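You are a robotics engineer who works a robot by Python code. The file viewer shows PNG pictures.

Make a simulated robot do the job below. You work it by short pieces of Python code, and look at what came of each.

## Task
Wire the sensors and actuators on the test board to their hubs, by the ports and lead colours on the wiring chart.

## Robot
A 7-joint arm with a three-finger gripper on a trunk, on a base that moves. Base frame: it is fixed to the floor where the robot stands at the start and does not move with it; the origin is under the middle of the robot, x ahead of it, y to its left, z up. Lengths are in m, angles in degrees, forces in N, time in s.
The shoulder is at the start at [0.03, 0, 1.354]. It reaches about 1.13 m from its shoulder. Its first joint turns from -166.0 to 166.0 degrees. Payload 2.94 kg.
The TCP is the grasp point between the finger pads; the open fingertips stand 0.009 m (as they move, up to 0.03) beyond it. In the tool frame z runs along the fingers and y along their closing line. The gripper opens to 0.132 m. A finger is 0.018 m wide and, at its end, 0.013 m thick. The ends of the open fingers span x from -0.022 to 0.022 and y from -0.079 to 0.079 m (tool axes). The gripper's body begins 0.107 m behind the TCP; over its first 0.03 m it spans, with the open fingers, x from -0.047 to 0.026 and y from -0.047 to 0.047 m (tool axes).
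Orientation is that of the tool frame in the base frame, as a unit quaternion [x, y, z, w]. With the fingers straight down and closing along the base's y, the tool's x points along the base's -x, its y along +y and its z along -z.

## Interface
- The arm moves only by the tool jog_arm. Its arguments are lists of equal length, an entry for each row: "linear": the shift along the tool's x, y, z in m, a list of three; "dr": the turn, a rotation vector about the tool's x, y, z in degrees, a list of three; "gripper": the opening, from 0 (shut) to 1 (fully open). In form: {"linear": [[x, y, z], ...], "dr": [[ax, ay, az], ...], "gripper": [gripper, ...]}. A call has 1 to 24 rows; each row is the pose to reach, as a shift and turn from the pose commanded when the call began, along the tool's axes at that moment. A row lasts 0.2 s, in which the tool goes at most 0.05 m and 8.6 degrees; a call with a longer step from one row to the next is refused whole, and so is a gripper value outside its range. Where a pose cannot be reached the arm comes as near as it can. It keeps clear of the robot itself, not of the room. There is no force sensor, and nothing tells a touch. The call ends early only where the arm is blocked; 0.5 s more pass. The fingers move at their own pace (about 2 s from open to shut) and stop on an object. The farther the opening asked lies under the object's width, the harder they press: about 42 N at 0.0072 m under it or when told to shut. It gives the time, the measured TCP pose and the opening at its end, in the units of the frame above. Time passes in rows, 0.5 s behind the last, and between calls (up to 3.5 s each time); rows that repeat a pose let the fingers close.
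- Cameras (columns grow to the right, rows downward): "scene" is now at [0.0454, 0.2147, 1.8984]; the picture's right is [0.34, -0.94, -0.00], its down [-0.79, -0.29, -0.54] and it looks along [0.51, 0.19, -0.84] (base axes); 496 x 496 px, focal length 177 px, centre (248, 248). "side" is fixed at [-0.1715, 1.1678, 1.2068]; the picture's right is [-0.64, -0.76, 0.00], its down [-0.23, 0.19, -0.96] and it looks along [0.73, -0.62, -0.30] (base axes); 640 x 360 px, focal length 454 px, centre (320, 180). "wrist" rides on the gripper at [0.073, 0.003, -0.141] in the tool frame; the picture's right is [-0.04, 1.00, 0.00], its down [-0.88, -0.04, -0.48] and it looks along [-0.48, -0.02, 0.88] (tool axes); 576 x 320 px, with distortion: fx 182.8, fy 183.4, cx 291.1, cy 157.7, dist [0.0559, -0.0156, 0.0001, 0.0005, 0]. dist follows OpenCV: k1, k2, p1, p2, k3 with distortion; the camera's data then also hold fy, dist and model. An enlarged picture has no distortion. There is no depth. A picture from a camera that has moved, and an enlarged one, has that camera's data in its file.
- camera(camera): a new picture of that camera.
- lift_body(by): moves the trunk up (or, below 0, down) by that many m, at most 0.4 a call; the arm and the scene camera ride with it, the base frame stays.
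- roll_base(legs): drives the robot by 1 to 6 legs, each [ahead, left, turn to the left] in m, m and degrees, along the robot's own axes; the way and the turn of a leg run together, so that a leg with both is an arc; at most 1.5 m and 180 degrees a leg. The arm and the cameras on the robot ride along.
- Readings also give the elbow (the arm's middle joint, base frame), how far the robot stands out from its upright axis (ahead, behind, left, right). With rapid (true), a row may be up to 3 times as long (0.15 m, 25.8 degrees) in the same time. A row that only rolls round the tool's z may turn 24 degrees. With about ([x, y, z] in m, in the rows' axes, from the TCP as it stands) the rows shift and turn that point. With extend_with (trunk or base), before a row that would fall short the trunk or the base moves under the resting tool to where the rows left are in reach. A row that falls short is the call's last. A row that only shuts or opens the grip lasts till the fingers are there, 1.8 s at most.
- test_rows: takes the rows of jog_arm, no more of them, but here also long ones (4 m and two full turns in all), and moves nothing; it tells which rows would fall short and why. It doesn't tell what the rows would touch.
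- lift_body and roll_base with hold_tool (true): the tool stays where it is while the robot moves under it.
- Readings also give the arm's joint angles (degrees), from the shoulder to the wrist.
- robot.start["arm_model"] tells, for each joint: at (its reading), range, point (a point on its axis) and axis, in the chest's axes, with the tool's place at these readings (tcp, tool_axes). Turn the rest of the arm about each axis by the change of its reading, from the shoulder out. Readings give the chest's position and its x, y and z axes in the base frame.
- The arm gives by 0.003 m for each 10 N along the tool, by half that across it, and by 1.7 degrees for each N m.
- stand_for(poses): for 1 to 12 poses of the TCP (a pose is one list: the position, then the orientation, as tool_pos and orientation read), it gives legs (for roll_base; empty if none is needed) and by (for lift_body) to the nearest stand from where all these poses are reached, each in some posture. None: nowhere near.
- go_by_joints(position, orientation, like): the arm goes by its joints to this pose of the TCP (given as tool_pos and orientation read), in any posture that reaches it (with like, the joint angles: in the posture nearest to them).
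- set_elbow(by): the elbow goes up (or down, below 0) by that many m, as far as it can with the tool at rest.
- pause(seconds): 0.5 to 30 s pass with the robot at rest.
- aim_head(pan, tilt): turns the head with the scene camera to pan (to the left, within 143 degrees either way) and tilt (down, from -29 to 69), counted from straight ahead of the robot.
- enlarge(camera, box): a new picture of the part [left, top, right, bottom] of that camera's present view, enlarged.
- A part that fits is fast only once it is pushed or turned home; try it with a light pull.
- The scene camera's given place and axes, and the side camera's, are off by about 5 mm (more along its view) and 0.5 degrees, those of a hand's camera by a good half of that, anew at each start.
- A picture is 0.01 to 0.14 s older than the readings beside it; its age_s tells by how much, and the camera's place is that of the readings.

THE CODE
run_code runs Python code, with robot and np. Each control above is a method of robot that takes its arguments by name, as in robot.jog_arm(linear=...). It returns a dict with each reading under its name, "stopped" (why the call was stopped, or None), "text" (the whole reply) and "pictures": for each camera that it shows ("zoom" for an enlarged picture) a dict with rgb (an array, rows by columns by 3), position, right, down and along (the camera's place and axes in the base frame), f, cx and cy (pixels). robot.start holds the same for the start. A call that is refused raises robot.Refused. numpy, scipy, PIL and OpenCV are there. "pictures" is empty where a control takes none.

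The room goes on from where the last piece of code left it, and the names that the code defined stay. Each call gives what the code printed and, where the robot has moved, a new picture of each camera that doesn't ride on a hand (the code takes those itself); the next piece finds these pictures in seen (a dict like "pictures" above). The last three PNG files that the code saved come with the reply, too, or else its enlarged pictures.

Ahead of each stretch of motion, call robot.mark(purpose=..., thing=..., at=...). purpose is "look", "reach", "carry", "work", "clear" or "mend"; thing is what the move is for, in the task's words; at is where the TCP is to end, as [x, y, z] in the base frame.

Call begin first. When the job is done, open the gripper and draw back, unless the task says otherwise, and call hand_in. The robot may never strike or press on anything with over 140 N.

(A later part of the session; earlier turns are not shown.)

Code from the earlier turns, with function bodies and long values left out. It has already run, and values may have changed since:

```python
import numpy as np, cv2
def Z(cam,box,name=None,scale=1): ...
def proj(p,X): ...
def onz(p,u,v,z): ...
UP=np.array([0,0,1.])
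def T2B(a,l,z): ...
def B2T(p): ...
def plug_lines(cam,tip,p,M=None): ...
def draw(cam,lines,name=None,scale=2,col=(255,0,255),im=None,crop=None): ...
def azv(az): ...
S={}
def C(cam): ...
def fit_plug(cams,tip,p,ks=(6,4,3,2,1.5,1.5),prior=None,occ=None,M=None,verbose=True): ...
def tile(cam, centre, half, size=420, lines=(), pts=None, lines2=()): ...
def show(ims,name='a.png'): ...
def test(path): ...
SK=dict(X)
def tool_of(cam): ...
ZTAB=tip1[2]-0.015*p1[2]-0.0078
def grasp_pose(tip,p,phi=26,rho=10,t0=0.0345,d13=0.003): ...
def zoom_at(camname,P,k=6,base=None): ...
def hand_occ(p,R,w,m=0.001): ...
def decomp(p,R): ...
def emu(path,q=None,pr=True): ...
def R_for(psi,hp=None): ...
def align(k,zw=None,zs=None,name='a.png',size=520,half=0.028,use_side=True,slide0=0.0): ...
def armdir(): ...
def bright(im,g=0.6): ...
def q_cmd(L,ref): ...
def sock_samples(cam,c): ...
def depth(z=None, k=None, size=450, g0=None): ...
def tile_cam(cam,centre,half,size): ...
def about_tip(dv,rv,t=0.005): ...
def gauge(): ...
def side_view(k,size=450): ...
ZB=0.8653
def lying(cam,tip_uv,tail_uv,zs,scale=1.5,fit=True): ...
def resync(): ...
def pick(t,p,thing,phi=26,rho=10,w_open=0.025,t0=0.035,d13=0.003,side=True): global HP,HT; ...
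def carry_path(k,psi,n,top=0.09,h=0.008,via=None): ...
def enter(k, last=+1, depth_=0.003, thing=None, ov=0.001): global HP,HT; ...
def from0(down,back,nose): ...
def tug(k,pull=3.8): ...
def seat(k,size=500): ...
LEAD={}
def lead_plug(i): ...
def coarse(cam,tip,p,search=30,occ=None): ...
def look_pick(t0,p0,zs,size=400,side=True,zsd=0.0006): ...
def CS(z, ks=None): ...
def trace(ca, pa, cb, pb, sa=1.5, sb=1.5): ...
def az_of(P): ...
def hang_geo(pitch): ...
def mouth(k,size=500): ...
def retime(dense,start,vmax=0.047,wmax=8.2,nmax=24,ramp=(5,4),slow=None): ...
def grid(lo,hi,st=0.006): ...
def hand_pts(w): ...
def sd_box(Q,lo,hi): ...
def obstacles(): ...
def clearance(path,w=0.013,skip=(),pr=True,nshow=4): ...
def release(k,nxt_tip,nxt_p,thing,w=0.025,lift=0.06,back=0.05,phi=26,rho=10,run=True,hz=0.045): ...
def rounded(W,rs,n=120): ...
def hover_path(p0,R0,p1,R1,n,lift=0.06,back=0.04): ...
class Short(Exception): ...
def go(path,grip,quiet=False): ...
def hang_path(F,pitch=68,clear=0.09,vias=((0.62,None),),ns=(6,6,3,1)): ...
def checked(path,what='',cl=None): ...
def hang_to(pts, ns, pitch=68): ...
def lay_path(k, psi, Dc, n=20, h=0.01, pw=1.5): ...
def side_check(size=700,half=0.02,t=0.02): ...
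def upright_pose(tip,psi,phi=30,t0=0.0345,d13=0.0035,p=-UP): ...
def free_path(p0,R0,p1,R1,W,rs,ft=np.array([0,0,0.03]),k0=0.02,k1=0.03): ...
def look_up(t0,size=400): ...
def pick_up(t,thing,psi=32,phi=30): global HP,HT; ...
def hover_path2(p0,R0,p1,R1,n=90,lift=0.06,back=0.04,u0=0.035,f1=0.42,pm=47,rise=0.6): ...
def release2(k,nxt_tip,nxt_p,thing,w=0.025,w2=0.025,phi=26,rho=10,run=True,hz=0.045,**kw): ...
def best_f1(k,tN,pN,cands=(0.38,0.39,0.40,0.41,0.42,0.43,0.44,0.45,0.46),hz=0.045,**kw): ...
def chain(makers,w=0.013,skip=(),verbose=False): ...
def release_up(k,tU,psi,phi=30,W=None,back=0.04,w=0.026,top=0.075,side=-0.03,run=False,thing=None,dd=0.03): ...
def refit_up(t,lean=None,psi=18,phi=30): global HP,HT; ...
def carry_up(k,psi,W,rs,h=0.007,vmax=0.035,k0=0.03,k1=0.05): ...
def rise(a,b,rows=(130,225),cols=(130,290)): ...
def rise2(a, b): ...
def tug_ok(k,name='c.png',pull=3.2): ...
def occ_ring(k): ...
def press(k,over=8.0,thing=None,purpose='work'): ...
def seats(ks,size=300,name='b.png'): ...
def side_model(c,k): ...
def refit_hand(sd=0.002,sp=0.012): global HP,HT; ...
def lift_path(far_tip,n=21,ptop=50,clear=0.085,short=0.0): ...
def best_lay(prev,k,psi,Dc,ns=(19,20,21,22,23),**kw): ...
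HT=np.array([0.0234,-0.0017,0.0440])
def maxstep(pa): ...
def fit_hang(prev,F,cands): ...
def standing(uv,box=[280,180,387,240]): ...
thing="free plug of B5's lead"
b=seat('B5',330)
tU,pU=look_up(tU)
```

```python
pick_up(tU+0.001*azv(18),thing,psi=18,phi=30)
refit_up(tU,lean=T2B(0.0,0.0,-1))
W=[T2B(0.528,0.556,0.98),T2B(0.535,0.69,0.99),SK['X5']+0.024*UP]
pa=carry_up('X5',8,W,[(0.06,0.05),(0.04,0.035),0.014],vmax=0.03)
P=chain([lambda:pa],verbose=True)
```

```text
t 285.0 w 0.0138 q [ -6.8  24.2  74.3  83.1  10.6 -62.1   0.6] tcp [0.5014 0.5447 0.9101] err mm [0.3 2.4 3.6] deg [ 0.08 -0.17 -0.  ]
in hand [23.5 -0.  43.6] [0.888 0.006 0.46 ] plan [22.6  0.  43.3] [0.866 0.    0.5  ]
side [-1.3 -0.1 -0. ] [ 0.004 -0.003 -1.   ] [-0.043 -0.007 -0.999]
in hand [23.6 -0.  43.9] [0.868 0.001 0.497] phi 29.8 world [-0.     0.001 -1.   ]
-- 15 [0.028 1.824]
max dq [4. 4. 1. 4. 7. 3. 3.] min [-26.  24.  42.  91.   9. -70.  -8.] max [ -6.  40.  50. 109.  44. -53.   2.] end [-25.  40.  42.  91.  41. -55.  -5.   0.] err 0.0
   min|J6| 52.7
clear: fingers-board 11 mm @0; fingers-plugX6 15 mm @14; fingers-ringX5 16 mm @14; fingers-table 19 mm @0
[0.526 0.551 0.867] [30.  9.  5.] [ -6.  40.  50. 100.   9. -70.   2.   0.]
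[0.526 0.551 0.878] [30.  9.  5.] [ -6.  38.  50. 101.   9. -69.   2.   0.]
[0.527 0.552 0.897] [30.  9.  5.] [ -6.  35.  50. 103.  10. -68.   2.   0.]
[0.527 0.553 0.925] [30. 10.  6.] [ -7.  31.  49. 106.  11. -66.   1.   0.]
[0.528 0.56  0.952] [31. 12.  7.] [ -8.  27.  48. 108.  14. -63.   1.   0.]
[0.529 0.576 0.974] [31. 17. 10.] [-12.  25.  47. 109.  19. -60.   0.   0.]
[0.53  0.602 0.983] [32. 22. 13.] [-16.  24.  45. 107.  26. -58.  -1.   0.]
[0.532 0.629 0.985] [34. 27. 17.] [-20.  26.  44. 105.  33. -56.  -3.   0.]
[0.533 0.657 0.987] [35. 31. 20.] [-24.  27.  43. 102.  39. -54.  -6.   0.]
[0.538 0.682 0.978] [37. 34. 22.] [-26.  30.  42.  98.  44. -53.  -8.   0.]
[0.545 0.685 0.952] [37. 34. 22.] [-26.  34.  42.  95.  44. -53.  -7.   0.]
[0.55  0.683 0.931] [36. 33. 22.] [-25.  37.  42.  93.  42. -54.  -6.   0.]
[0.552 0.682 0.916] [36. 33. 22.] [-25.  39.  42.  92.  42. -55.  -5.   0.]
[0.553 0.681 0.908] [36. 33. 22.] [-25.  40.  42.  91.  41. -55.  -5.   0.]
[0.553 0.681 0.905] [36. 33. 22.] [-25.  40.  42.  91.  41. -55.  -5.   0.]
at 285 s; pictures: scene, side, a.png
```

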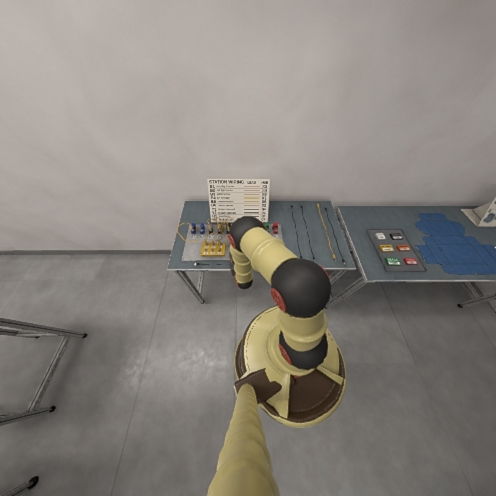

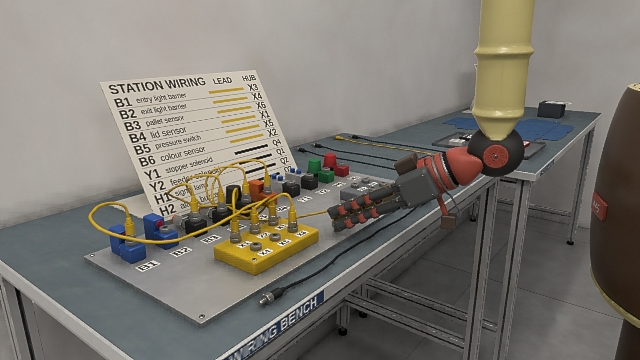

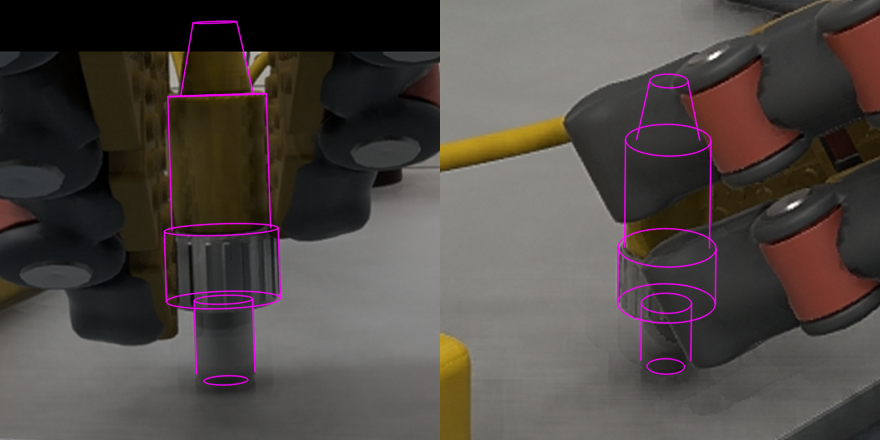

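```python
checked(pa)
robot.mark(purpose='carry',thing=thing+' to X5',at=pa[-1][0].tolist());go(pa,0)
align('X5',size=500,half=0.026,slide0=-0.003)
a=Z('side',[180,140,340,260],'b.png',1.6)
```

```text
15 [0.028 1.824] every row is in reach
t 288.4 w 0.0138 q [-25.   28.9  61.   78.   44.4 -51.5  -9.4] tcp [0.5274 0.6798 0.952 ] err mm [0.9 2.1 4.3] deg [-0.01 -0.01  0.08]
in hand [23.5  0.2 44.2] [0.867 0.    0.498] shift [-0.1  0.2  0.2] sock ok 0.92
side: slide -6.0 mm dz 0.2 score 3.93 (median 1.74), n 38
tip - socket (a,l,z) mm [-2.98  3.11 10.03] lean deg [ 0.1 -0. ] hand - cmd [-3.2  2.8  3.1]
at 288 s; pictures: scene, side, a.png, b.png
```

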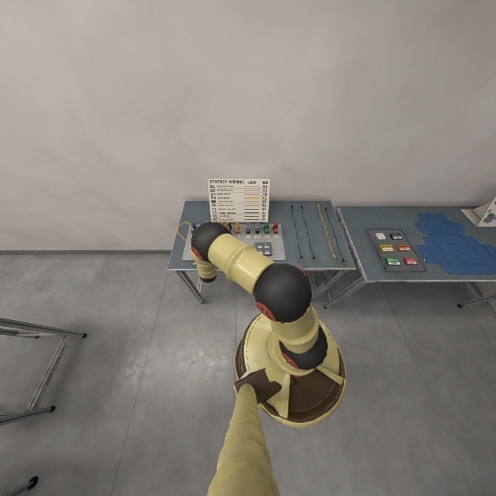

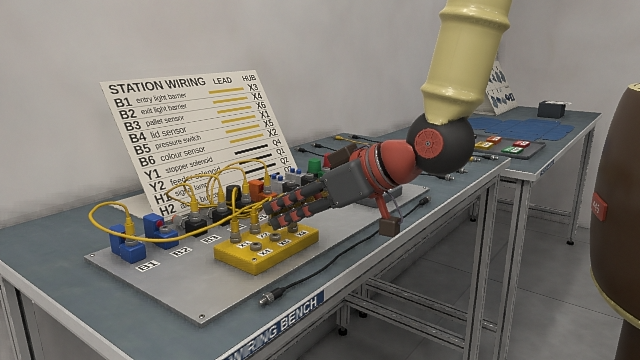

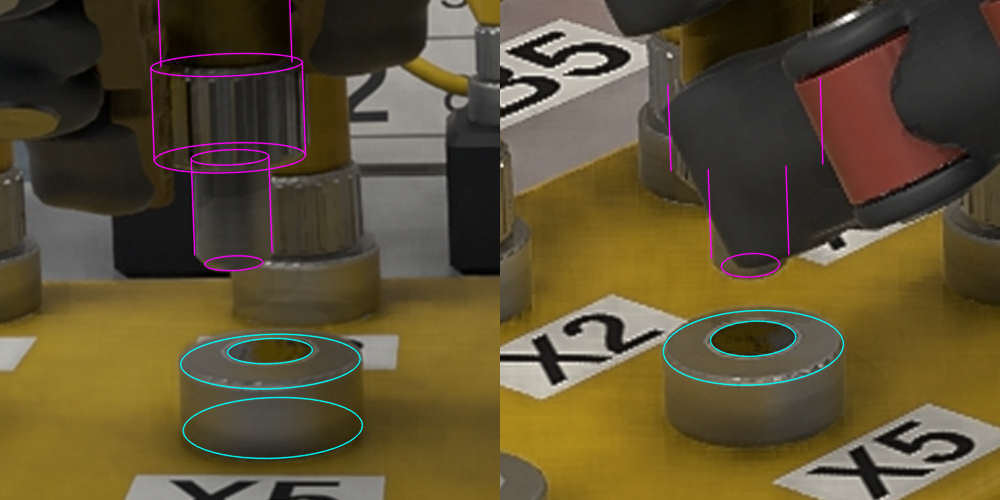

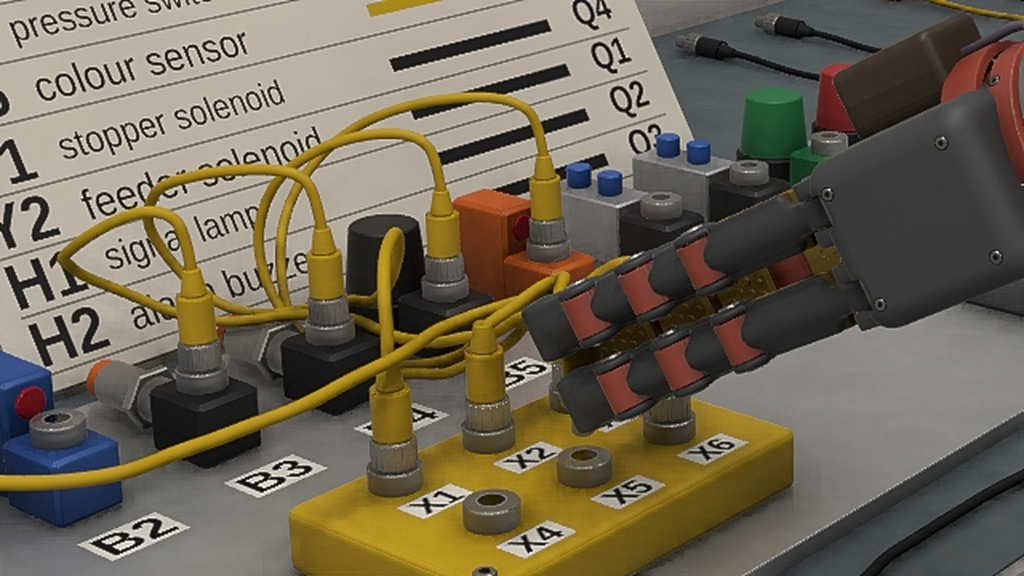

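```python
def pin_check(k,sls=(None,0.001,0,-0.001),half=0.009):
    cs=C(zoom_at('side',S['tip']+0.008*UP,6));ctr=S['tip']+0.001*UP
    vs=SK[k]-S['cw']['position'];vs/=np.linalg.norm(vs);out=[]
    for sl in sls:
        a0=bright(tile(cs,ctr,half,400))
        if sl is not None:
            pl=plug_lines(cs,S['tip']+sl*vs,S['pp']);a0=draw(dict(cs,**tile_cam(cs,ctr,half,400)),pl[:2]+pl[8:9],scale=1,im=a0.copy())
        out.append(a0)
    show(out,'a.png');return vs
vs=pin_check('X5')
```

```text
at 288 s; pictures: a.png
```

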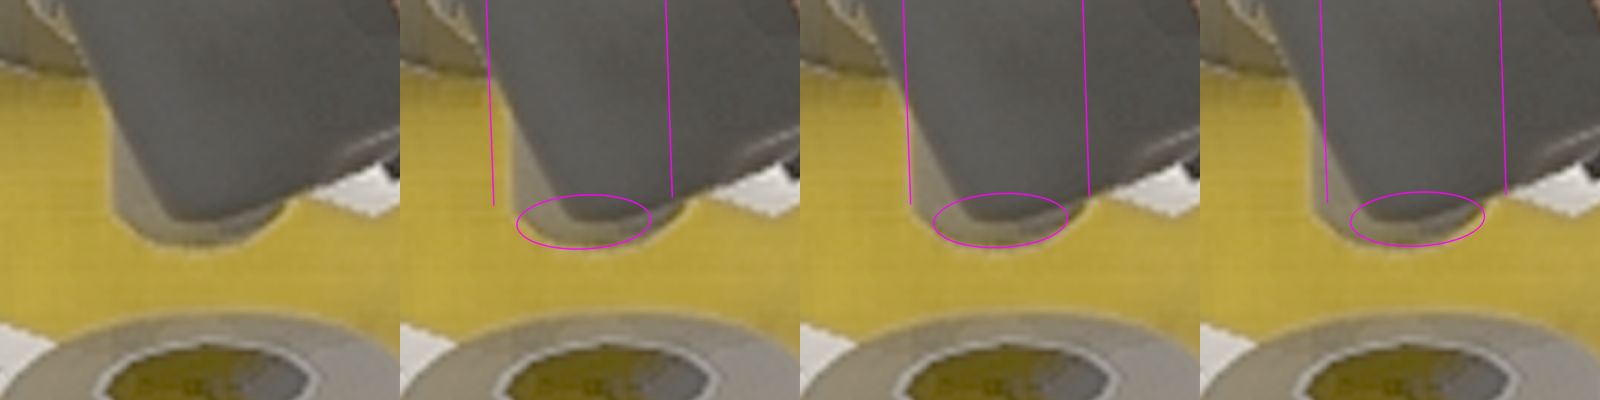

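```python
enter('X5',last=-1,thing="yellow lead's plug into X5")
show(mouth('X5'),'a.png')
```

```text
aim fwd -0.3 left -4.3 (asked -3.4)
t 289.8 w 0.0138 q [-24.7  30.7  61.2  76.7  43.9 -52.   -9. ] tcp [0.5288 0.6778 0.9398] err mm [-0.   2.7  5.1] deg [-0.15 -0.12 -0.13]
  gauge: rock 5.0 mrad, nose-up -0.03 deg, lag fwd 1.9 left 1.9 up 5.1
at 290 s; pictures: scene, side, a.png
```

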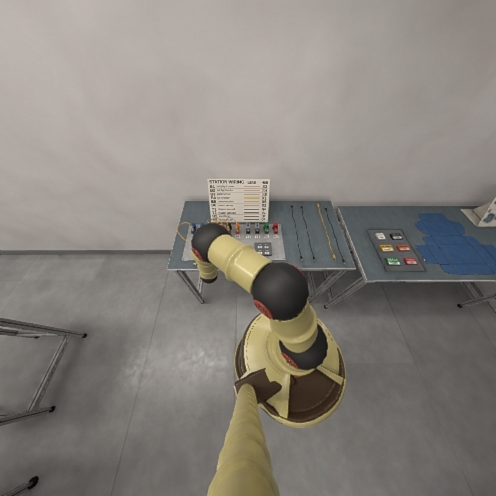

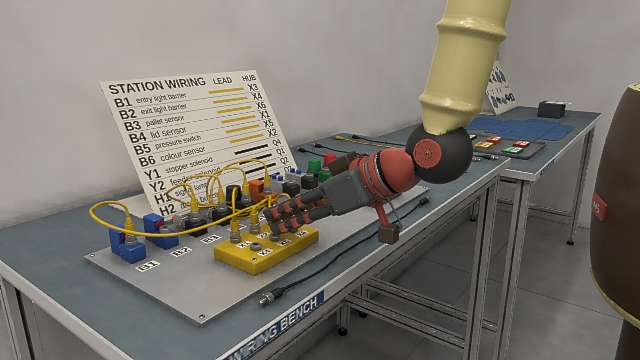

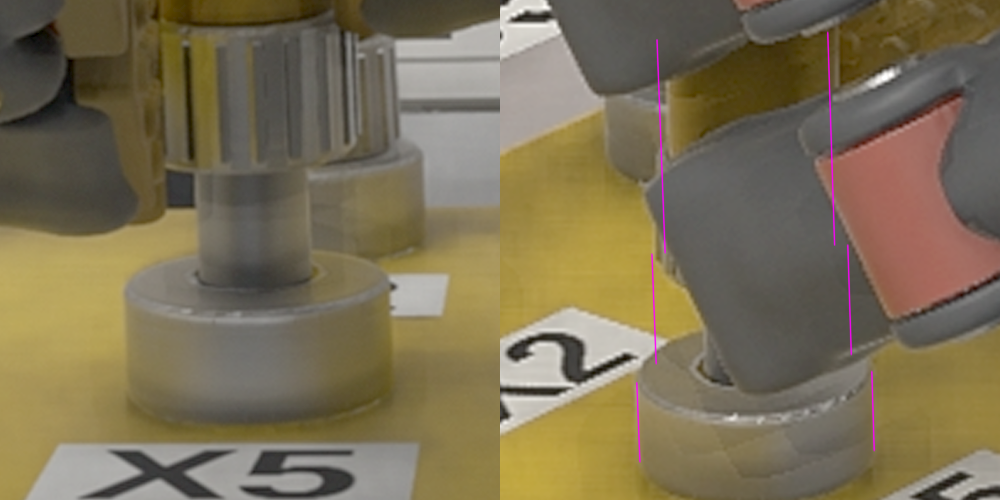

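```python
press('X5',over=8.5,thing="yellow lead's plug into X5")
show(seat('X5'),'a.png')
```

```text
t 291.7 w 0.0133 q [-24.7  32.3  61.2  75.5  43.7 -52.4  -8.5] tcp [0.5307 0.6753 0.9291] err mm [ 3.4  2.2 10.4] deg [ 0.36 -1.2  -0.16]
  gauge: rock 3.7 mrad, nose-up 1.09 deg, lag fwd 3.9 left -0.9 up 10.4
at 292 s; pictures: scene, side, a.png
```

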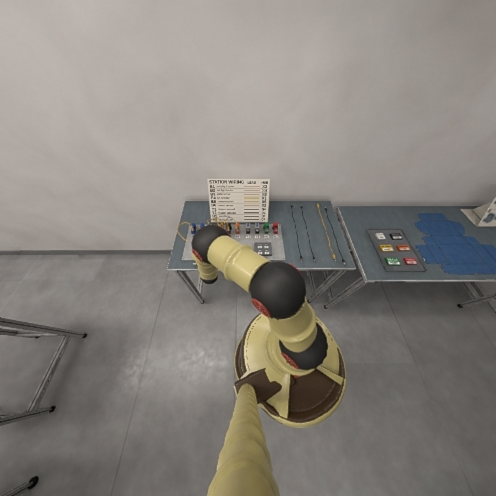

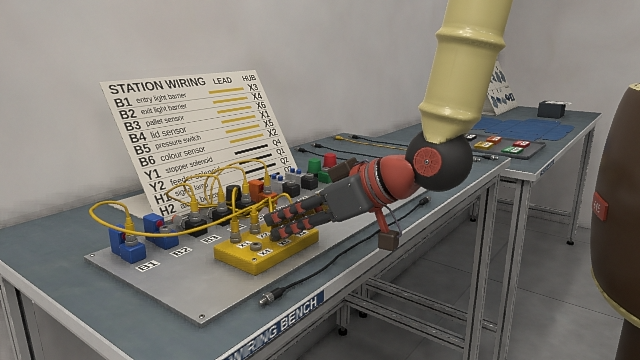

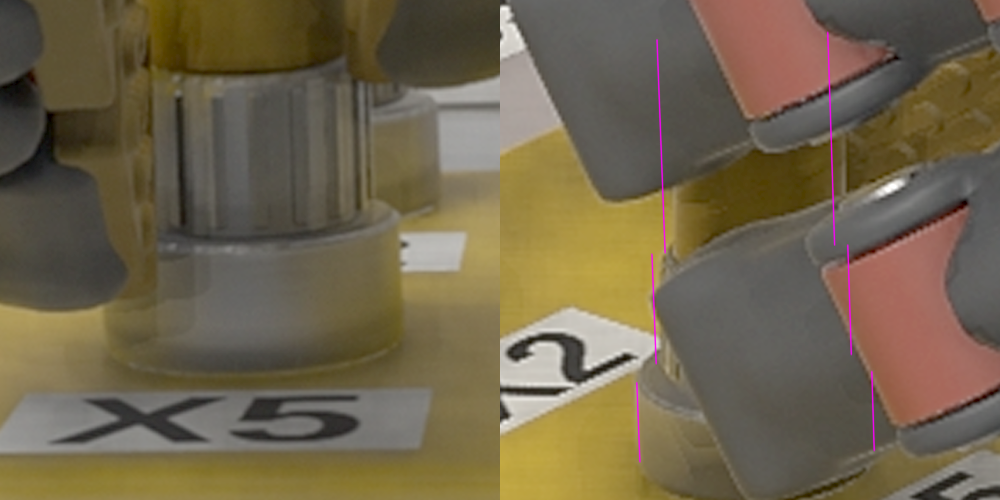

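```python
print(tug_ok('X5',pull=3.0))
tN,pN=lead_plug(8)
f1=best_f1('X5',tN,pN,cands=(0.25,0.27,0.29,0.31,0.33,0.35),lift=0.095,back=0.06)
path,o=release2('X5',tN,pN,thing,w=0.021,lift=0.095,back=0.06,f1=f1,run=False)
for (p,R),q in zip(path,o): print(B2T(p+R@np.array([0,0,0.03])).round(3),np.round(decomp(p,R),0),q.round(0))
gp,gR,_,_=grasp_pose(tN,pN);print(test([(gp,gR)]))
```

```text
t 292.9 w 0.0133 q [-24.8  31.9  61.4  75.8  43.8 -52.8  -8.3] tcp [0.5307 0.6753 0.9291] err mm [ 1.6 -0.2 -0.4] deg [-0.12  0.13 -0.22]
  gauge: rock 6.1 mrad, nose-up -0.18 deg, lag fwd 1.0 left -1.3 up -0.4
rose: reading 0.1 mm, picture 0.1 mm
True
lead 8 [ 0.4888 -0.1113  0.8653] [-1.    -0.015  0.017]
[(np.float64(-15.629637342058345), 0.35, 25, np.float64(4.4)), (np.float64(-16.848380876078327), 0.27, 25, np.float64(3.2)), (np.float64(-16.95653791693708), 0.25, 25, np.float64(3.0))]
25 [0.046 7.399] every row is in reach
max dq [ 7. 11.  6. 11.  8. 11.  6.] min [-27.  11.   7.  38.  -8. -58. -36.] max [ 57.  78.  46. 120.  40.  85.   0.] end [ 57.  78.   7.  38.  -8.  85. -36.   0.] err 0.6
clear: fingers-hubX 4 mm @0; fingers-plugX6 7 mm @0; fingers-ringX6 11 mm @0; fingers-ringX4 18 mm @0
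[0.555 0.679 0.912] [36. 33. 21.] [-24.  43.  42.  90.  40. -56.  -4.   0.]
[0.555 0.679 0.912] [36. 33. 21.] [-24.  43.  42.  90.  40. -56.  -4.   0.]
[0.551 0.678 0.914] [36. 32. 21.] [-24.  43.  42.  90.  40. -56.  -3.   0.]
[0.543 0.677 0.919] [36. 32. 21.] [-25.  42.  43.  91.  40. -57.  -3.   0.]
[0.527 0.675 0.929] [36. 32. 21.] [-26.  39.  44.  94.  39. -58.  -2.   0.]
[0.502 0.671 0.945] [37. 31. 20.] [-27.  35.  45.  98.  37. -58.  -2.   0.]
[0.481 0.668 0.977] [38. 27. 18.] [-26.  28.  45. 105.  34. -55.  -3.   0.]
[0.47  0.636 1.001] [40. 22. 14.] [-23.  21.  46. 111.  28. -51.  -4.   0.]
[0.47  0.591 1.003] [42. 16. 10.] [-16.  17.  46. 115.  21. -48.  -4.   0.]
[0.473 0.545 1.001] [44. 10.  7.] [ -9.  15.  46. 117.  14. -46.  -3.   0.]
[0.476 0.499 0.999] [45.  5.  3.] [ -1.  14.  46. 119.   7. -44.  -2.   0.]
[0.479 0.453 0.997] [47.  1.  0.] [  6.  13.  46. 120.   1. -42.  -0.   0.]
[0.482 0.405 0.994] [51. -0. -0.] [ 11.  12.  45. 120.  -0. -35.   0.   0.]
[0.485 0.358 0.992] [57. -0. -1.] [ 17.  11.  43. 118.  -0. -25.  -1.   0.]
[0.488 0.311 0.99 ] [63. -0. -4.] [ 22.  11.  42. 116.  -0. -15.  -3.   0.]
[0.491 0.265 0.988] [69. -0. -7.] [ 27.  12.  40. 112.  -1.  -5.  -5.   0.]
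[0.494 0.219 0.986] [ 74.   0. -11.] [ 32.  15.  38. 107.   0.   4. -11.   1.]
[0.497 0.174 0.983] [ 80.   0. -15.] [ 37.  18.  37. 101.  -1.  14. -14.   0.]
[0.5   0.129 0.981] [ 86.   1. -20.] [ 41.  22.  34.  95.  -3.  24. -17.   0.]
[0.502 0.084 0.979] [ 91.   3. -24.] [ 44.  28.  32.  88.  -5.  34. -20.   0.]
[0.505 0.04  0.977] [ 97.   4. -28.] [ 47.  34.  29.  80.  -6.  44. -24.   0.]
[ 0.508 -0.005  0.975] [102.   6. -31.] [ 50.  42.  25.  72.  -7.  54. -27.   0.]
[ 0.511 -0.048  0.968] [108.   7. -34.] [ 53.  51.  20.  62.  -8.  65. -31.   0.]
[ 0.513 -0.087  0.953] [113.   8. -36.] [ 56.  63.  14.  51.  -8.  76. -34.   0.]
[ 0.515 -0.107  0.931] [117.   8. -36.] [ 57.  73.   9.  41.  -8.  84. -35.   0.]
[ 0.515 -0.111  0.915] [118.   8. -36.] [ 57.  77.   7.  38.  -8.  85. -36.   0.]
[ 0.515 -0.111  0.91 ] [118.   8. -36.] [ 57.  78.   7.  38.  -8.  85. -36.   0.]
would fall short: row 1 (row 1: joint 5 at its end (1 is at the shoulder); short by 0.223 m and 26.0 degrees; another posture of the arm reaches the last pose; with extend_with the robot looks for a place from which the rows are in reach)
at 293 s; pictures: scene, side, c.png
```

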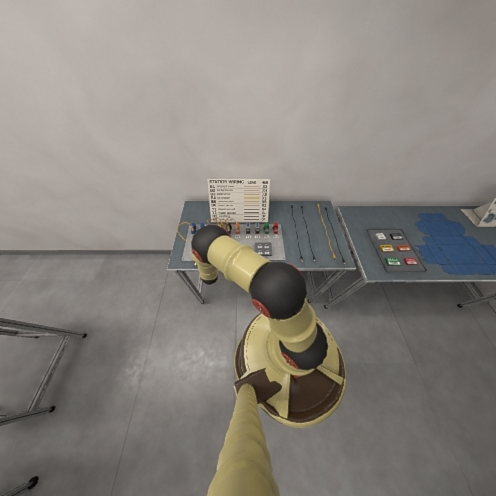

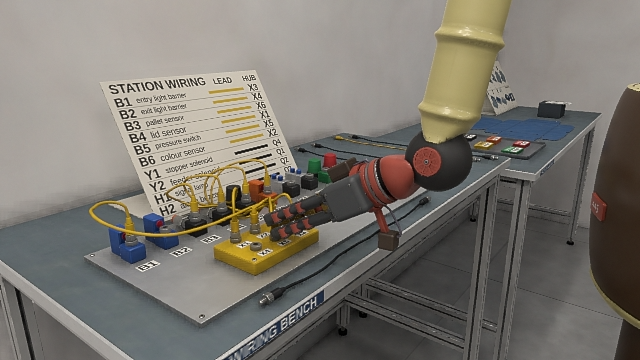

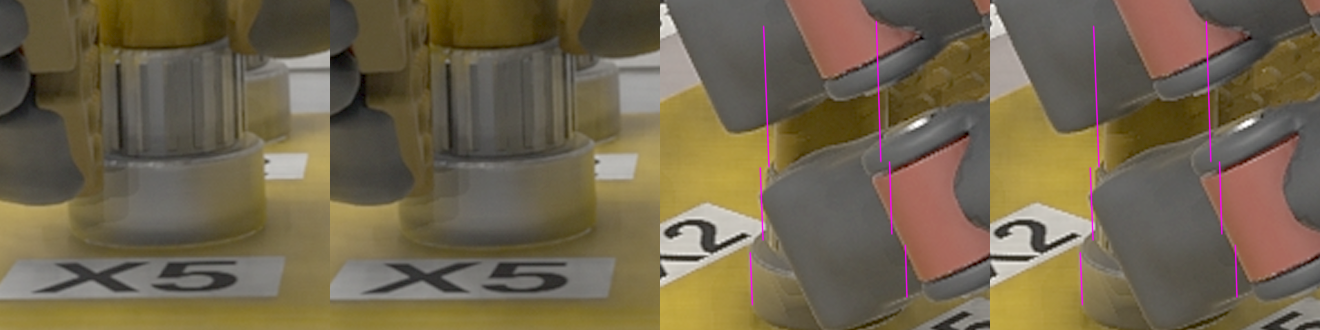

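```python
b=seat('X5',330);print('creep',rise2(S['seat0'][0],b[0]))
o=emu(path[2:]+[(gp,gR)]);print(test(path[-23:]+[(gp,gR)]))
thing='yellow lead for B2'
f1=best_f1('X5',tN,pN,cands=(0.25,0.27,0.29,0.31,0.33,0.35,0.37),lift=0.095,back=0.045)
release2('X5',tN,pN,thing,w=0.021,lift=0.095,back=0.045,f1=f1)
tN,pN=look_pick(tN,pN,ZTAB,size=360)
seats(['X5','X6','X2','X3'])
s=Z('scene',[165,205,265,275],'c.png',1.6)
```

```text
creep 0.09696969696969697
max dq [ 7. 11.  6. 11.  8. 11.  6.] min [-27.  11.   5.  34.  -8. -58. -36.] max [ 57.  84.  46. 120.  40.  85.   0.] end [ 57.  84.   5.  34.  -8.  85. -35.   0.] err 0.6
every row is in reach
[(np.float64(-15.259905016837973), 0.35, 25, np.float64(4.7)), (np.float64(-16.237142443894896), 0.27, 25, np.float64(3.8)), (np.float64(-17.438311265666854), 0.37, 25, np.float64(2.6))]
25 [0.045 7.323] every row is in reach
max dq [ 7. 11.  6. 11.  8. 11.  6.] min [-26.  11.   7.  38.  -8. -58. -36.] max [ 57.  78.  46. 119.  40.  85.   0.] end [ 57.  78.   7.  38.  -8.  85. -36.   0.] err 0.4
clear: fingers-hubX 4 mm @0; fingers-plugX6 6 mm @0; fingers-ringX6 11 mm @0; fingers-ringX4 18 mm @0
t 300.0 w 0.0248 q [ 56.7  71.5  14.   38.2  -7.5  83.5 -34.9] tcp [ 0.5311 -0.1123  0.9396] err mm [2.7 3.1 3.3] deg [ 0.22 -0.19 -0.29]
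station H2 [-0.4 -0.5  0.9] [ 0.02 -0.03 -0.01] max 0.01
  fit sd mm [0.06 0.07 0.12] deg [0.31 0.2 ] n/med [(92, 0.24), (114, 0.41)]
plug [ 0.4866 -0.1111  0.8654] az -179.5 up 0.9 surface 0.8573 moved [-2.1  0.1  0.1] hand-cmd [2.5 4.  0.7]
at 300 s; pictures: scene, side, a.png, b.png, c.png
```

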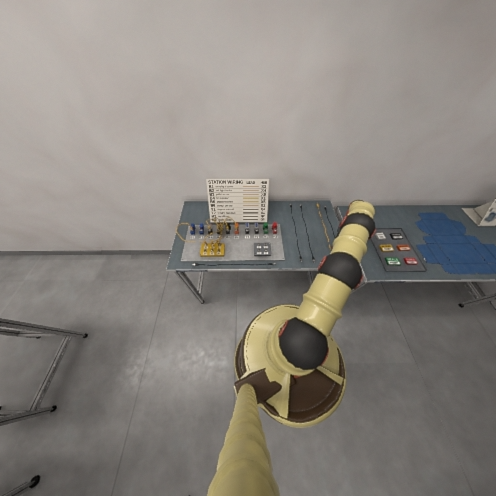

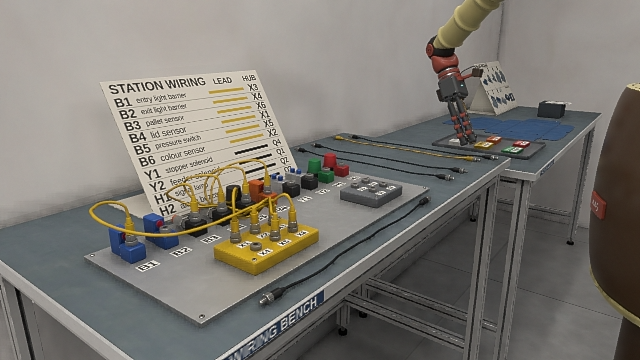

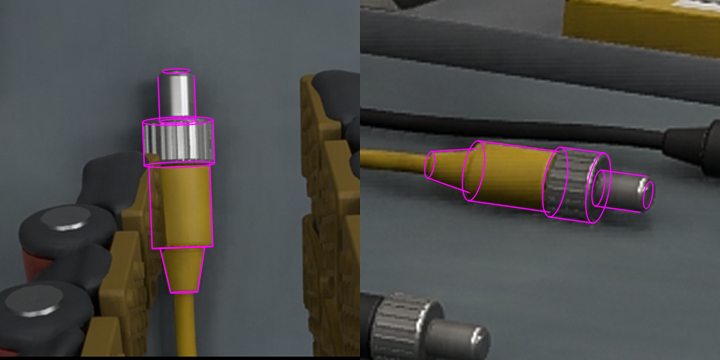

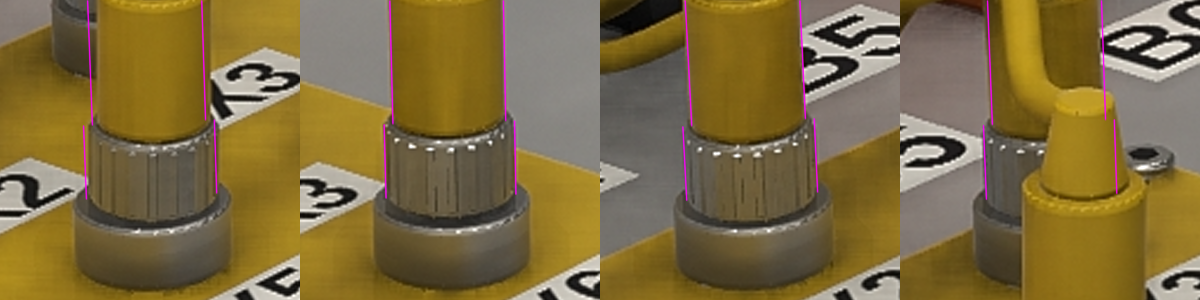

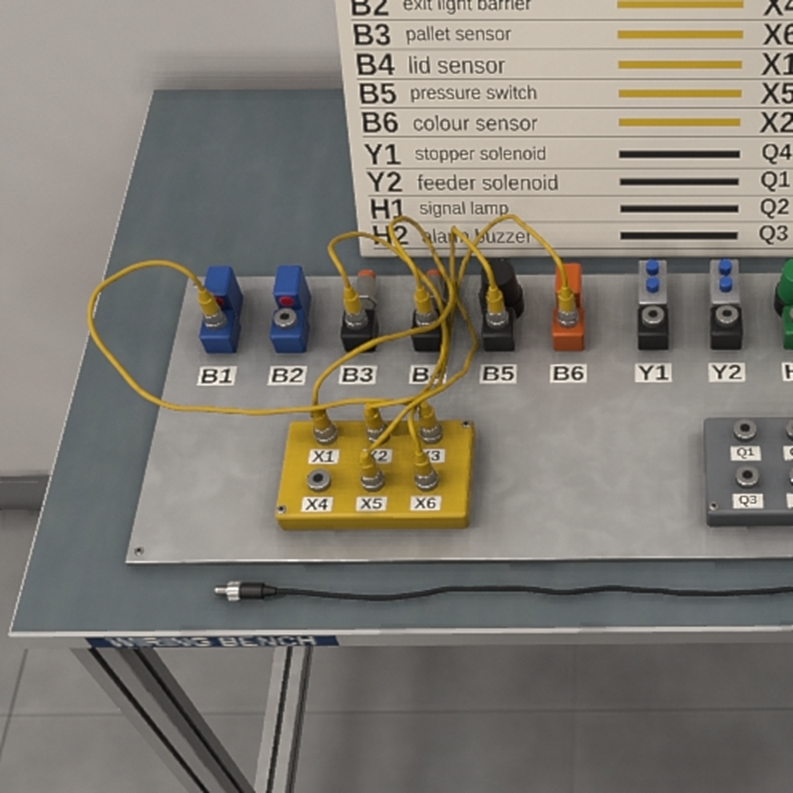

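```python
pick(tN,pN,thing,d13=0.004)
im=refit_hand();show([im],'b.png')
for psi in (0,5,10,15,20):
    Rh=R_for(psi);p1=SK['B2']-0.011*UP-Rh@HT;print(psi,end=' ');clearance([(p1,Rh)],0.022,skip=('ringB2','blkB2'),nshow=5)
```

```text
t 302.9 w 0.0133 q [ 57.1  77.6  12.6  34.4  -7.5  82.9 -35.3] tcp [ 0.5258 -0.1152  0.8935] err mm [-0.9  0.2  3.1] deg [ 0.61 -0.03  0.2 ]
station  [0. 0. 0.] [0. 0. 0.] max 0.0
moved [ 0.6 -0.4 -0.2] in hand [22.6 -2.2 41.4] [ 0.899 -0.013  0.437] plan [24.2  0.  40.8] [0.899 0.    0.438]
in hand [21.8 -2.2 42.2] [ 0.902 -0.025  0.431]
0 clear: fingers-plugX1 0 mm @0; body-plugX1 9 mm @0; fingers-devB2 13 mm @0; fingers-blkB1 21 mm @0; camera-hubX 21 mm @0
5 clear: fingers-plugX1 0 mm @0; body-plugX1 5 mm @0; fingers-devB2 12 mm @0; camera-hubX 16 mm @0; fingers-blkB1 22 mm @0
10 clear: fingers-plugX1 0 mm @0; body-plugX1 4 mm @0; fingers-devB2 11 mm @0; camera-ringX4 13 mm @0; camera-hubX 16 mm @0
15 clear: fingers-plugX1 1 mm @0; body-plugX1 4 mm @0; body-plugX2 7 mm @0; fingers-devB2 10 mm @0; camera-ringX4 10 mm @0
20 clear: fingers-plugX1 2 mm @0; body-plugX2 4 mm @0; body-plugX1 5 mm @0; fingers-plugX2 9 mm @0; fingers-devB2 9 mm @0
at 303 s; pictures: scene, side, a.png, b.png
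```

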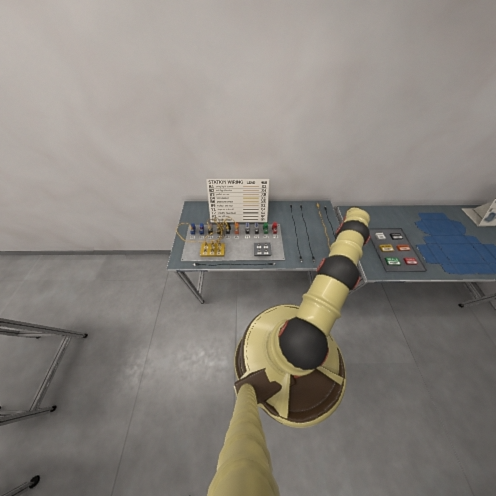

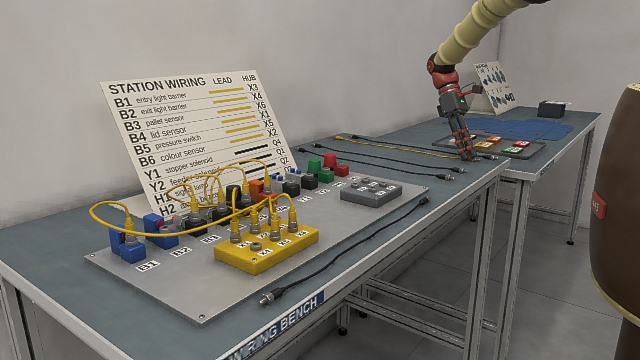

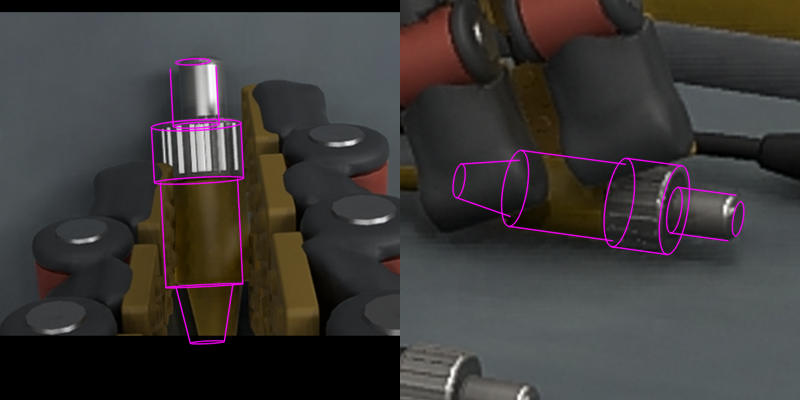

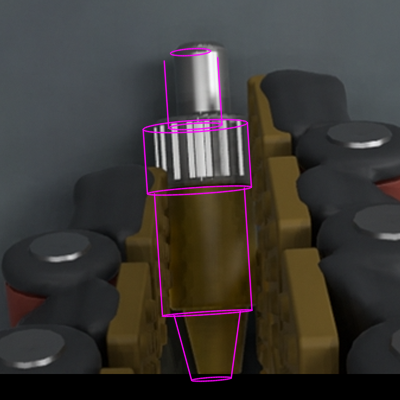

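```python
HT=np.array([0.0217,-0.0009,0.0422]);HP=np.array([0.9,-0.02,0.435]);HP/=np.linalg.norm(HP)
def refit_hand(sd=0.002,sp=0.012,ks=(10,7,5,3,2,1.5)):
    global HT,HP
    cb=C(S['wpic']);p,R=tool_of(cb);cw=C(zoom_at('wrist',p+R@(HT-0.02*HP),6));p,R=tool_of(cw);t,pp=p+R@HT,R@HP;occ=hand_occ(p,R,S['w'],0.0007)
    t2,p2,_=fit_plug([cw],t,pp,occ=occ,ks=ks,prior=lambda a,q:np.r_[(R.T@(a-p)-HT)/np.array([sd,sd,0.001]),(R.T@q-HP)/np.array([sp,0.04,sp])],verbose=False)
    HT,HP=R.T@(t2-p),R.T@p2;print('in hand',(HT*1e3).round(1),HP.round(3));return np.hstack([bright(tile(cw,t2-0.022*p2,0.03,450)),tile(cw,t2-0.022*p2,0.03,450,lines=plug_lines(cw,t2,p2))])
show([refit_hand(ks=(3,2,1.5))],'b.png')
F=T2B(0.523,0.848,ZB)
mk=[lambda:lift_path(LEAD[8][1],24,ptop=38,clear=0.11),
    lambda:hang_to([(0.68,0.11,0.975),(0.52,0.42,0.985)],(9,8)),
    lambda:hang_to([(0.51,0.70,0.985),(0.523,0.848,0.95),(0.523,0.848,ZB),(0.523,0.848,ZB-0.012)],(7,5,3,1)),
    lambda:lay_path('B2',10,[(0.62,0.835),(0.74,0.825)],n=21,h=0.010)]
P=chain(mk,verbose=True)
```

```text
in hand [21.8 -0.8 42.1] [ 0.897 -0.024  0.441]
-- 24 [0.042 7.733]
max dq [1. 4. 1. 3. 1. 7. 3.] min [ 44.  47.   2.  37.  -8.  25. -35.] max [57. 81. 11. 51. -0. 84.  0.] end [44. 54.  2. 38. -0. 34.  0.  0.] err 0.0
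   min|J6| 24.8
clear: fingers-table 8 mm @0; body-table 109 mm @0; fingers-board 296 mm @0; body-board 317 mm @0
[ 0.489 -0.112  0.872] [118.   8. -36.] [ 57.  81.   7.  37.  -8.  83. -35.   0.]
[ 0.493 -0.111  0.904] [117.   8. -35.] [ 57.  77.   7.  39.  -8.  84. -35.   0.]
[ 0.5   -0.111  0.931] [116.   7. -35.] [ 56.  74.   8.  40.  -7.  84. -34.   0.]
[ 0.51  -0.111  0.96 ] [115.   6. -34.] [ 56.  70.   9.  42.  -6.  84. -34.   0.]
[ 0.525 -0.11   0.991] [112.   5. -33.] [ 56.  66.   9.  43.  -5.  83. -32.   0.]
[ 0.544 -0.109  1.023] [108.   4. -31.] [ 56.  63.   9.  45.  -4.  82. -31.   0.]
[ 0.569 -0.108  1.054] [104.   2. -29.] [ 55.  59.  10.  46.  -2.  79. -29.   0.]
[ 0.598 -0.106  1.084] [ 98.   1. -27.] [ 55.  56.  10.  47.  -1.  75. -26.   0.]
[ 0.631 -0.105  1.112] [ 92.   0. -24.] [ 54.  52.  10.  49.  -0.  70. -24.   0.]
[ 0.668 -0.103  1.137] [ 85.   0. -21.] [ 52.  50.  10.  50.  -0.  65. -21.   0.]
[ 0.707 -0.101  1.159] [ 77.   0. -17.] [ 51.  48.  10.  51.  -0.  58. -17.   0.]
[ 0.749 -0.099  1.178] [ 70.   0. -14.] [ 49.  47.  11.  51.  -0.  51. -14.   0.]
[ 0.792 -0.097  1.193] [ 62.   0. -11.] [ 48.  47.  10.  51.  -0.  44. -11.   0.]
[ 0.836 -0.095  1.204] [56.  0. -8.] [47. 49. 10. 49. -0. 38. -8.  0.]
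[ 0.877 -0.093  1.21 ] [50.  0. -5.] [46. 51.  9. 47. -0. 33. -5.  0.]
[ 0.912 -0.092  1.212] [45.  0. -3.] [45. 55.  7. 44. -0. 29. -3.  0.]
[ 0.933 -0.091  1.232] [42.  0. -2.] [45. 56.  6. 43. -0. 26. -1.  0.]
[ 0.938 -0.091  1.256] [39.  0. -1.] [44. 54.  7. 44. -0. 25. -0.  0.]
[ 0.94  -0.09   1.279] [38.  0. -0.] [44. 53.  6. 43. -0. 25.  0.  0.]
[ 0.94  -0.09   1.298] [38.  0.  0.] [44. 53.  5. 42. -0. 27.  0.  0.]
[ 0.941 -0.09   1.315] [38.  0.  0.] [44. 53.  5. 41. -0. 29.  0.  0.]
[ 0.941 -0.09   1.33 ] [38.  0.  0.] [44. 53.  4. 40. -0. 31.  0.  0.]
[ 0.941 -0.09   1.342] [38.  0.  0.] [44. 54.  3. 39. -0. 32.  0.  0.]
[ 0.941 -0.09   1.352] [38.  0.  0.] [44. 54.  2. 38. -0. 34.  0.  0.]
-- 22 [0.042 3.738]
max dq [4. 6. 2. 5. 0. 3. 0.] min [ 10. -19.   3.  39.  -0.  33.   0.] max [ 44.  52.  19. 106.  -0.  52.   0.] end [ 10. -19.  19. 106.  -0.  52.   0.   0.] err 0.0
   min|J6| 33.3
clear: fingers-chart 1000 mm @0; body-chart 1000 mm @0; camera-chart 1000 mm @0; wrist-chart 1000 mm @0
[ 0.934 -0.086  1.353] [39.  0.  0.] [44. 52.  3. 39. -0. 34.  0.  0.]
[ 0.922 -0.078  1.354] [40.  0.  0.] [44. 49.  5. 42. -0. 33.  0.  0.]
[ 0.903 -0.066  1.356] [41.  0.  0.] [44. 45.  7. 46. -0. 33.  0.  0.]
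[ 0.879 -0.049  1.358] [44.  0.  0.] [44. 40.  8. 51. -0. 34.  0.  0.]
[ 0.848 -0.029  1.361] [46.  0.  0.] [43. 35. 10. 56. -0. 35.  0.  0.]
[ 0.811 -0.004  1.364] [50.  0.  0.] [42. 29. 12. 61. -0. 37.  0.  0.]
[0.773 0.02  1.368] [53.  0.  0.] [42. 24. 14. 66. -0. 39.  0.  0.]
[0.736 0.045 1.371] [56.  0.  0.] [41. 19. 15. 70. -0. 42.  0.  0.]
[0.699 0.069 1.375] [60.  0.  0.] [40. 15. 16. 74. -0. 45.  0.  0.]
[0.665 0.095 1.378] [62.  0.  0.] [39. 10. 17. 78. -0. 48.  0.  0.]
[0.633 0.123 1.381] [65.  0.  0.] [37.  6. 17. 82. -0. 49.  0.  0.]
[0.605 0.153 1.383] [66.  0.  0.] [36.  2. 18. 85. -0. 51.  0.  0.]
[0.579 0.184 1.385] [67.  0.  0.] [33. -1. 18. 89. -0. 51.  0.  0.]
[0.556 0.216 1.387] [68.  0.  0.] [31. -5. 19. 92. -0. 52.  0.  0.]
[0.536 0.25  1.388] [68.  0.  0.] [27. -8. 19. 96. -0. 51.  0.  0.]
[0.516 0.284 1.389] [68.  0.  0.] [ 24. -11.  19.  99.  -0.  51.   0.   0.]
[0.495 0.319 1.39 ] [68.  0.  0.] [ 20. -14.  19. 101.  -0.  51.   0.   0.]
[0.479 0.347 1.391] [68.  0.  0.] [ 17. -16.  19. 103.  -0.  51.   0.   0.]
[0.465 0.37  1.392] [68.  0.  0.] [ 14. -17.  19. 104.  -0.  52.   0.   0.]
[0.455 0.387 1.393] [68.  0.  0.] [ 12. -18.  19. 105.  -0.  52.   0.   0.]
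[0.448 0.398 1.393] [68.  0.  0.] [ 10. -19.  19. 106.  -0.  52.   0.   0.]
[0.445 0.404 1.393] [68.  0.  0.] [ 10. -19.  19. 106.  -0.  52.   0.   0.]
-- 21 [0.036 3.665]
max dq [4. 3. 1. 3. 0. 2. 0.] min [-23. -19.  18.  81.  -0.  41.   0.] max [  9.  13.  21. 106.  -0.  52.   0.] end [-23.  13.  21.  84.  -0.  41.   0.   0.] err 0.0
   min|J6| 40.7
clear: fingers-chart 1000 mm @0; body-chart 1000 mm @0; camera-chart 1000 mm @0; wrist-chart 1000 mm @0
[0.445 0.41  1.393] [68.  0.  0.] [  9. -19.  19. 106.  -0.  52.   0.   0.]
[0.445 0.422 1.393] [68.  0.  0.] [  8. -19.  19. 106.  -0.  52.   0.   0.]
[0.446 0.44  1.393] [68.  0.  0.] [  6. -18.  19. 105.  -0.  52.   0.   0.]
[0.446 0.463 1.393] [68.  0.  0.] [  3. -17.  19. 104.  -0.  52.   0.   0.]
[0.446 0.493 1.393] [68.  0.  0.] [ -0. -15.  19. 103.  -0.  52.   0.   0.]
[0.447 0.529 1.393] [68.  0.  0.] [ -4. -13.  19. 101.  -0.  52.   0.   0.]
[0.447 0.565 1.393] [68.  0.  0.] [ -7. -11.  19.  98.  -0.  52.   0.   0.]
[0.448 0.599 1.392] [68.  0.  0.] [-10.  -9.  19.  96.  -0.  52.   0.   0.]
[0.45  0.632 1.39 ] [68.  0.  0.] [-13.  -6.  19.  93.  -0.  52.   0.   0.]
[0.452 0.664 1.386] [68.  0.  0.] [-16.  -3.  19.  91.  -0.  52.   0.   0.]
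[0.455 0.695 1.382] [68.  0.  0.] [-18.  -0.  18.  88.  -0.  52.   0.   0.]
[0.459 0.724 1.376] [68.  0.  0.] [-20.   3.  18.  85.  -0.  52.   0.   0.]
[0.462 0.747 1.365] [68.  0.  0.] [-21.   6.  18.  83.  -0.  51.   0.   0.]
[0.465 0.766 1.351] [68.  0.  0.] [-22.   8.  18.  82.  -0.  50.   0.   0.]
[0.467 0.78  1.334] [68.  0.  0.] [-23.  10.  19.  81.  -0.  49.   0.   0.]
[0.468 0.789 1.315] [68.  0.  0.] [-23.  11.  19.  81.  -0.  47.   0.   0.]
[0.469 0.794 1.298] [68.  0.  0.] [-23.  12.  20.  82.  -0.  45.   0.   0.]
[0.469 0.794 1.282] [68.  0.  0.] [-23.  12.  20.  83.  -0.  43.   0.   0.]
[0.469 0.794 1.27 ] [68.  0.  0.] [-23.  12.  21.  83.  -0.  42.   0.   0.]
[0.469 0.794 1.264] [68.  0.  0.] [-23.  13.  21.  83.  -0.  41.   0.   0.]
[0.469 0.794 1.262] [68.  0.  0.] [-23.  13.  21.  84.  -0.  41.   0.   0.]
-- 21 [0.035 5.555]
max dq [ 1.  4.  2.  2.  8. 10.  4.] min [-23.  13.  21.  68.  -2. -43. -19.] max [-12.  58.  31.  89.  44.  41.   2.] end [-20.  58.  28.  68.  44. -43. -18.   0.] err 0.5
   min|J6| 0.3
clear: fingers-ringB2 16 mm @20; fingers-plugX1 20 mm @20; fingers-devB2 21 mm @20; fingers-blkB2 24 mm @20
[0.472 0.793 1.259] [68.  0.  0.] [-23.  13.  21.  83.  -0.  41.   0.   0.]
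[0.481 0.793 1.253] [67.  0.  0.] [-23.  13.  22.  83.  -0.  39.   0.   0.]
[0.495 0.793 1.242] [65.  0.  0.] [-22.  13.  22.  84.  -0.  34.   0.   0.]
[0.515 0.793 1.228] [61.  0.  0.] [-21.  14.  24.  86.  -0.  28.   0.   0.]
[0.538 0.794 1.211] [56.  0.  0.] [-19.  14.  25.  88.  -1.  19.   0.   0.]
[0.564 0.794 1.192] [51.  0.  0.] [-18.  16.  26.  89.  -1.  10.   1.   0.]
[0.592 0.794 1.171] [45.  0.  0.] [-17.  18.  28.  89.  -2.   0.   2.   0.]
[0.62  0.794 1.148] [40.  0.  0.] [-16.  21.  29.  89.   1.  -9.  -1.   0.]
[0.645 0.792 1.123] [36.  0.  0.] [-14.  25.  30.  88.   0. -17.  -0.   0.]
[0.668 0.789 1.099] [32.  0.  0.] [-13.  29.  31.  86.   0. -24.  -0.   0.]
[0.686 0.785 1.074] [30.  0.  0.] [-12.  33.  31.  84.   1. -28.  -1.   0.]
[0.699 0.78  1.049] [30.  2.  1.] [-12.  36.  31.  82.   5. -29.  -3.   0.]
[0.708 0.776 1.025] [30.  6.  3.] [-13.  40.  31.  80.  11. -31.  -6.   0.]
[0.713 0.774 1.002] [30. 10.  6.] [-14.  43.  31.  78.  18. -33. -10.   0.]
[0.717 0.772 0.98 ] [30. 15.  9.] [-15.  46.  30.  76.  26. -35. -13.   0.]
[0.718 0.772 0.961] [30. 19. 11.] [-17.  49.  30.  74.  33. -38. -16.   0.]
[0.719 0.772 0.944] [30. 24. 14.] [-18.  52.  29.  72.  38. -40. -17.   0.]
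[0.719 0.773 0.93 ] [30. 27. 16.] [-19.  55.  29.  70.  42. -42. -18.   0.]
[0.719 0.774 0.919] [30. 28. 17.] [-20.  57.  28.  69.  44. -43. -19.   0.]
[0.719 0.774 0.913] [30. 28. 17.] [-20.  58.  28.  68.  44. -43. -18.   0.]
[0.719 0.774 0.91 ] [30. 28. 17.] [-20.  58.  28.  68.  44. -43. -18.   0.]
at 303 s; pictures: b.png
```

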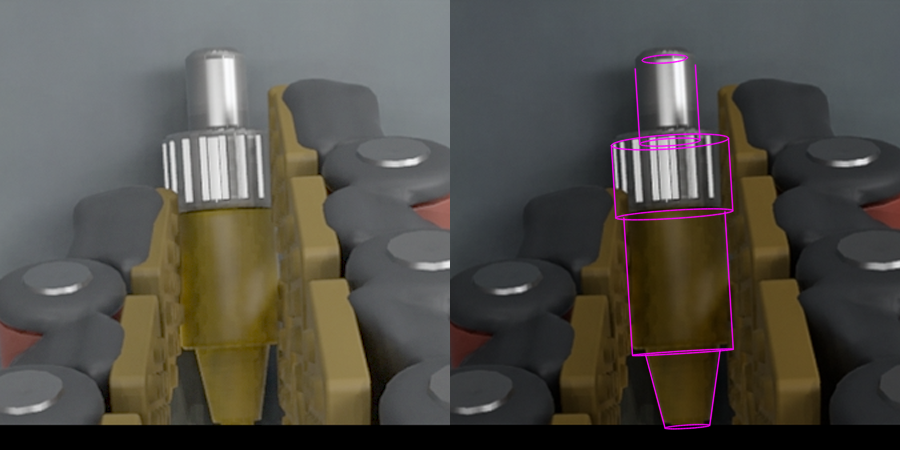

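```python
lay=best_lay(P[:3],'B2',10,[(0.62,0.835),(0.74,0.825)],h=0.010)
checked(P[0],'lift')
robot.mark(purpose='carry',thing=thing,at=lay[-1][0].tolist())
go(P[0],0);go(P[1],0);go(P[2],0);go(lay,0)
align('B2',size=500,half=0.026,slide0=-0.004)
a=Z('side',[80,160,280,300],'b.png',1.6)
```

```text
[(np.float64(3.9), 19), (np.float64(3.4), 22), (np.float64(3.0), 20), (np.float64(2.6), 23), (np.float64(0.3), 21)]
lift 24 [0.042 7.733] every row is in reach
t 308.9 w 0.0133 q [44.8 48.  10.6 35.9  1.  33.3 -1. ] tcp [ 0.9186 -0.0824  1.3965] err mm [-4.1 -0.2  1.1] deg [0.32 0.21 0.25]
t 314.6 w 0.0133 q [ 10.5 -22.9  24.  103.8   0.2  52.9  -0.6] tcp [0.4438 0.4034 1.4409] err mm [-5.4 -2.3  0.3] deg [-0.13  0.16 -0.01]
t 319.4 w 0.0133 q [-23.2   7.6  27.1  82.    0.   41.   -0.2] tcp [0.4656 0.795  1.3104] err mm [-6.  -2.3  1.4] deg [-0.18  0.04  0.18]
t 323.8 w 0.0133 q [-19.7  50.5  41.3  61.2  43.7 -42.5 -18.5] tcp [0.685  0.7677 0.9501] err mm [-6.  -2.   1.5] deg [0.04 0.06 0.37]
in hand [22.  -1.  42.4] [ 0.896 -0.025  0.443] shift [ 0.1 -0.2  0.2] sock ok 0.88
side: slide -3.9 mm dz -0.6 score 4.40 (median 1.92), n 16
tip - socket (a,l,z) mm [-8.02  0.13  9.54] lean deg [ 0.1 -0. ] hand - cmd [-8.1  0.1 -0.2]
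at 324 s; pictures: scene, side, a.png, b.png
```

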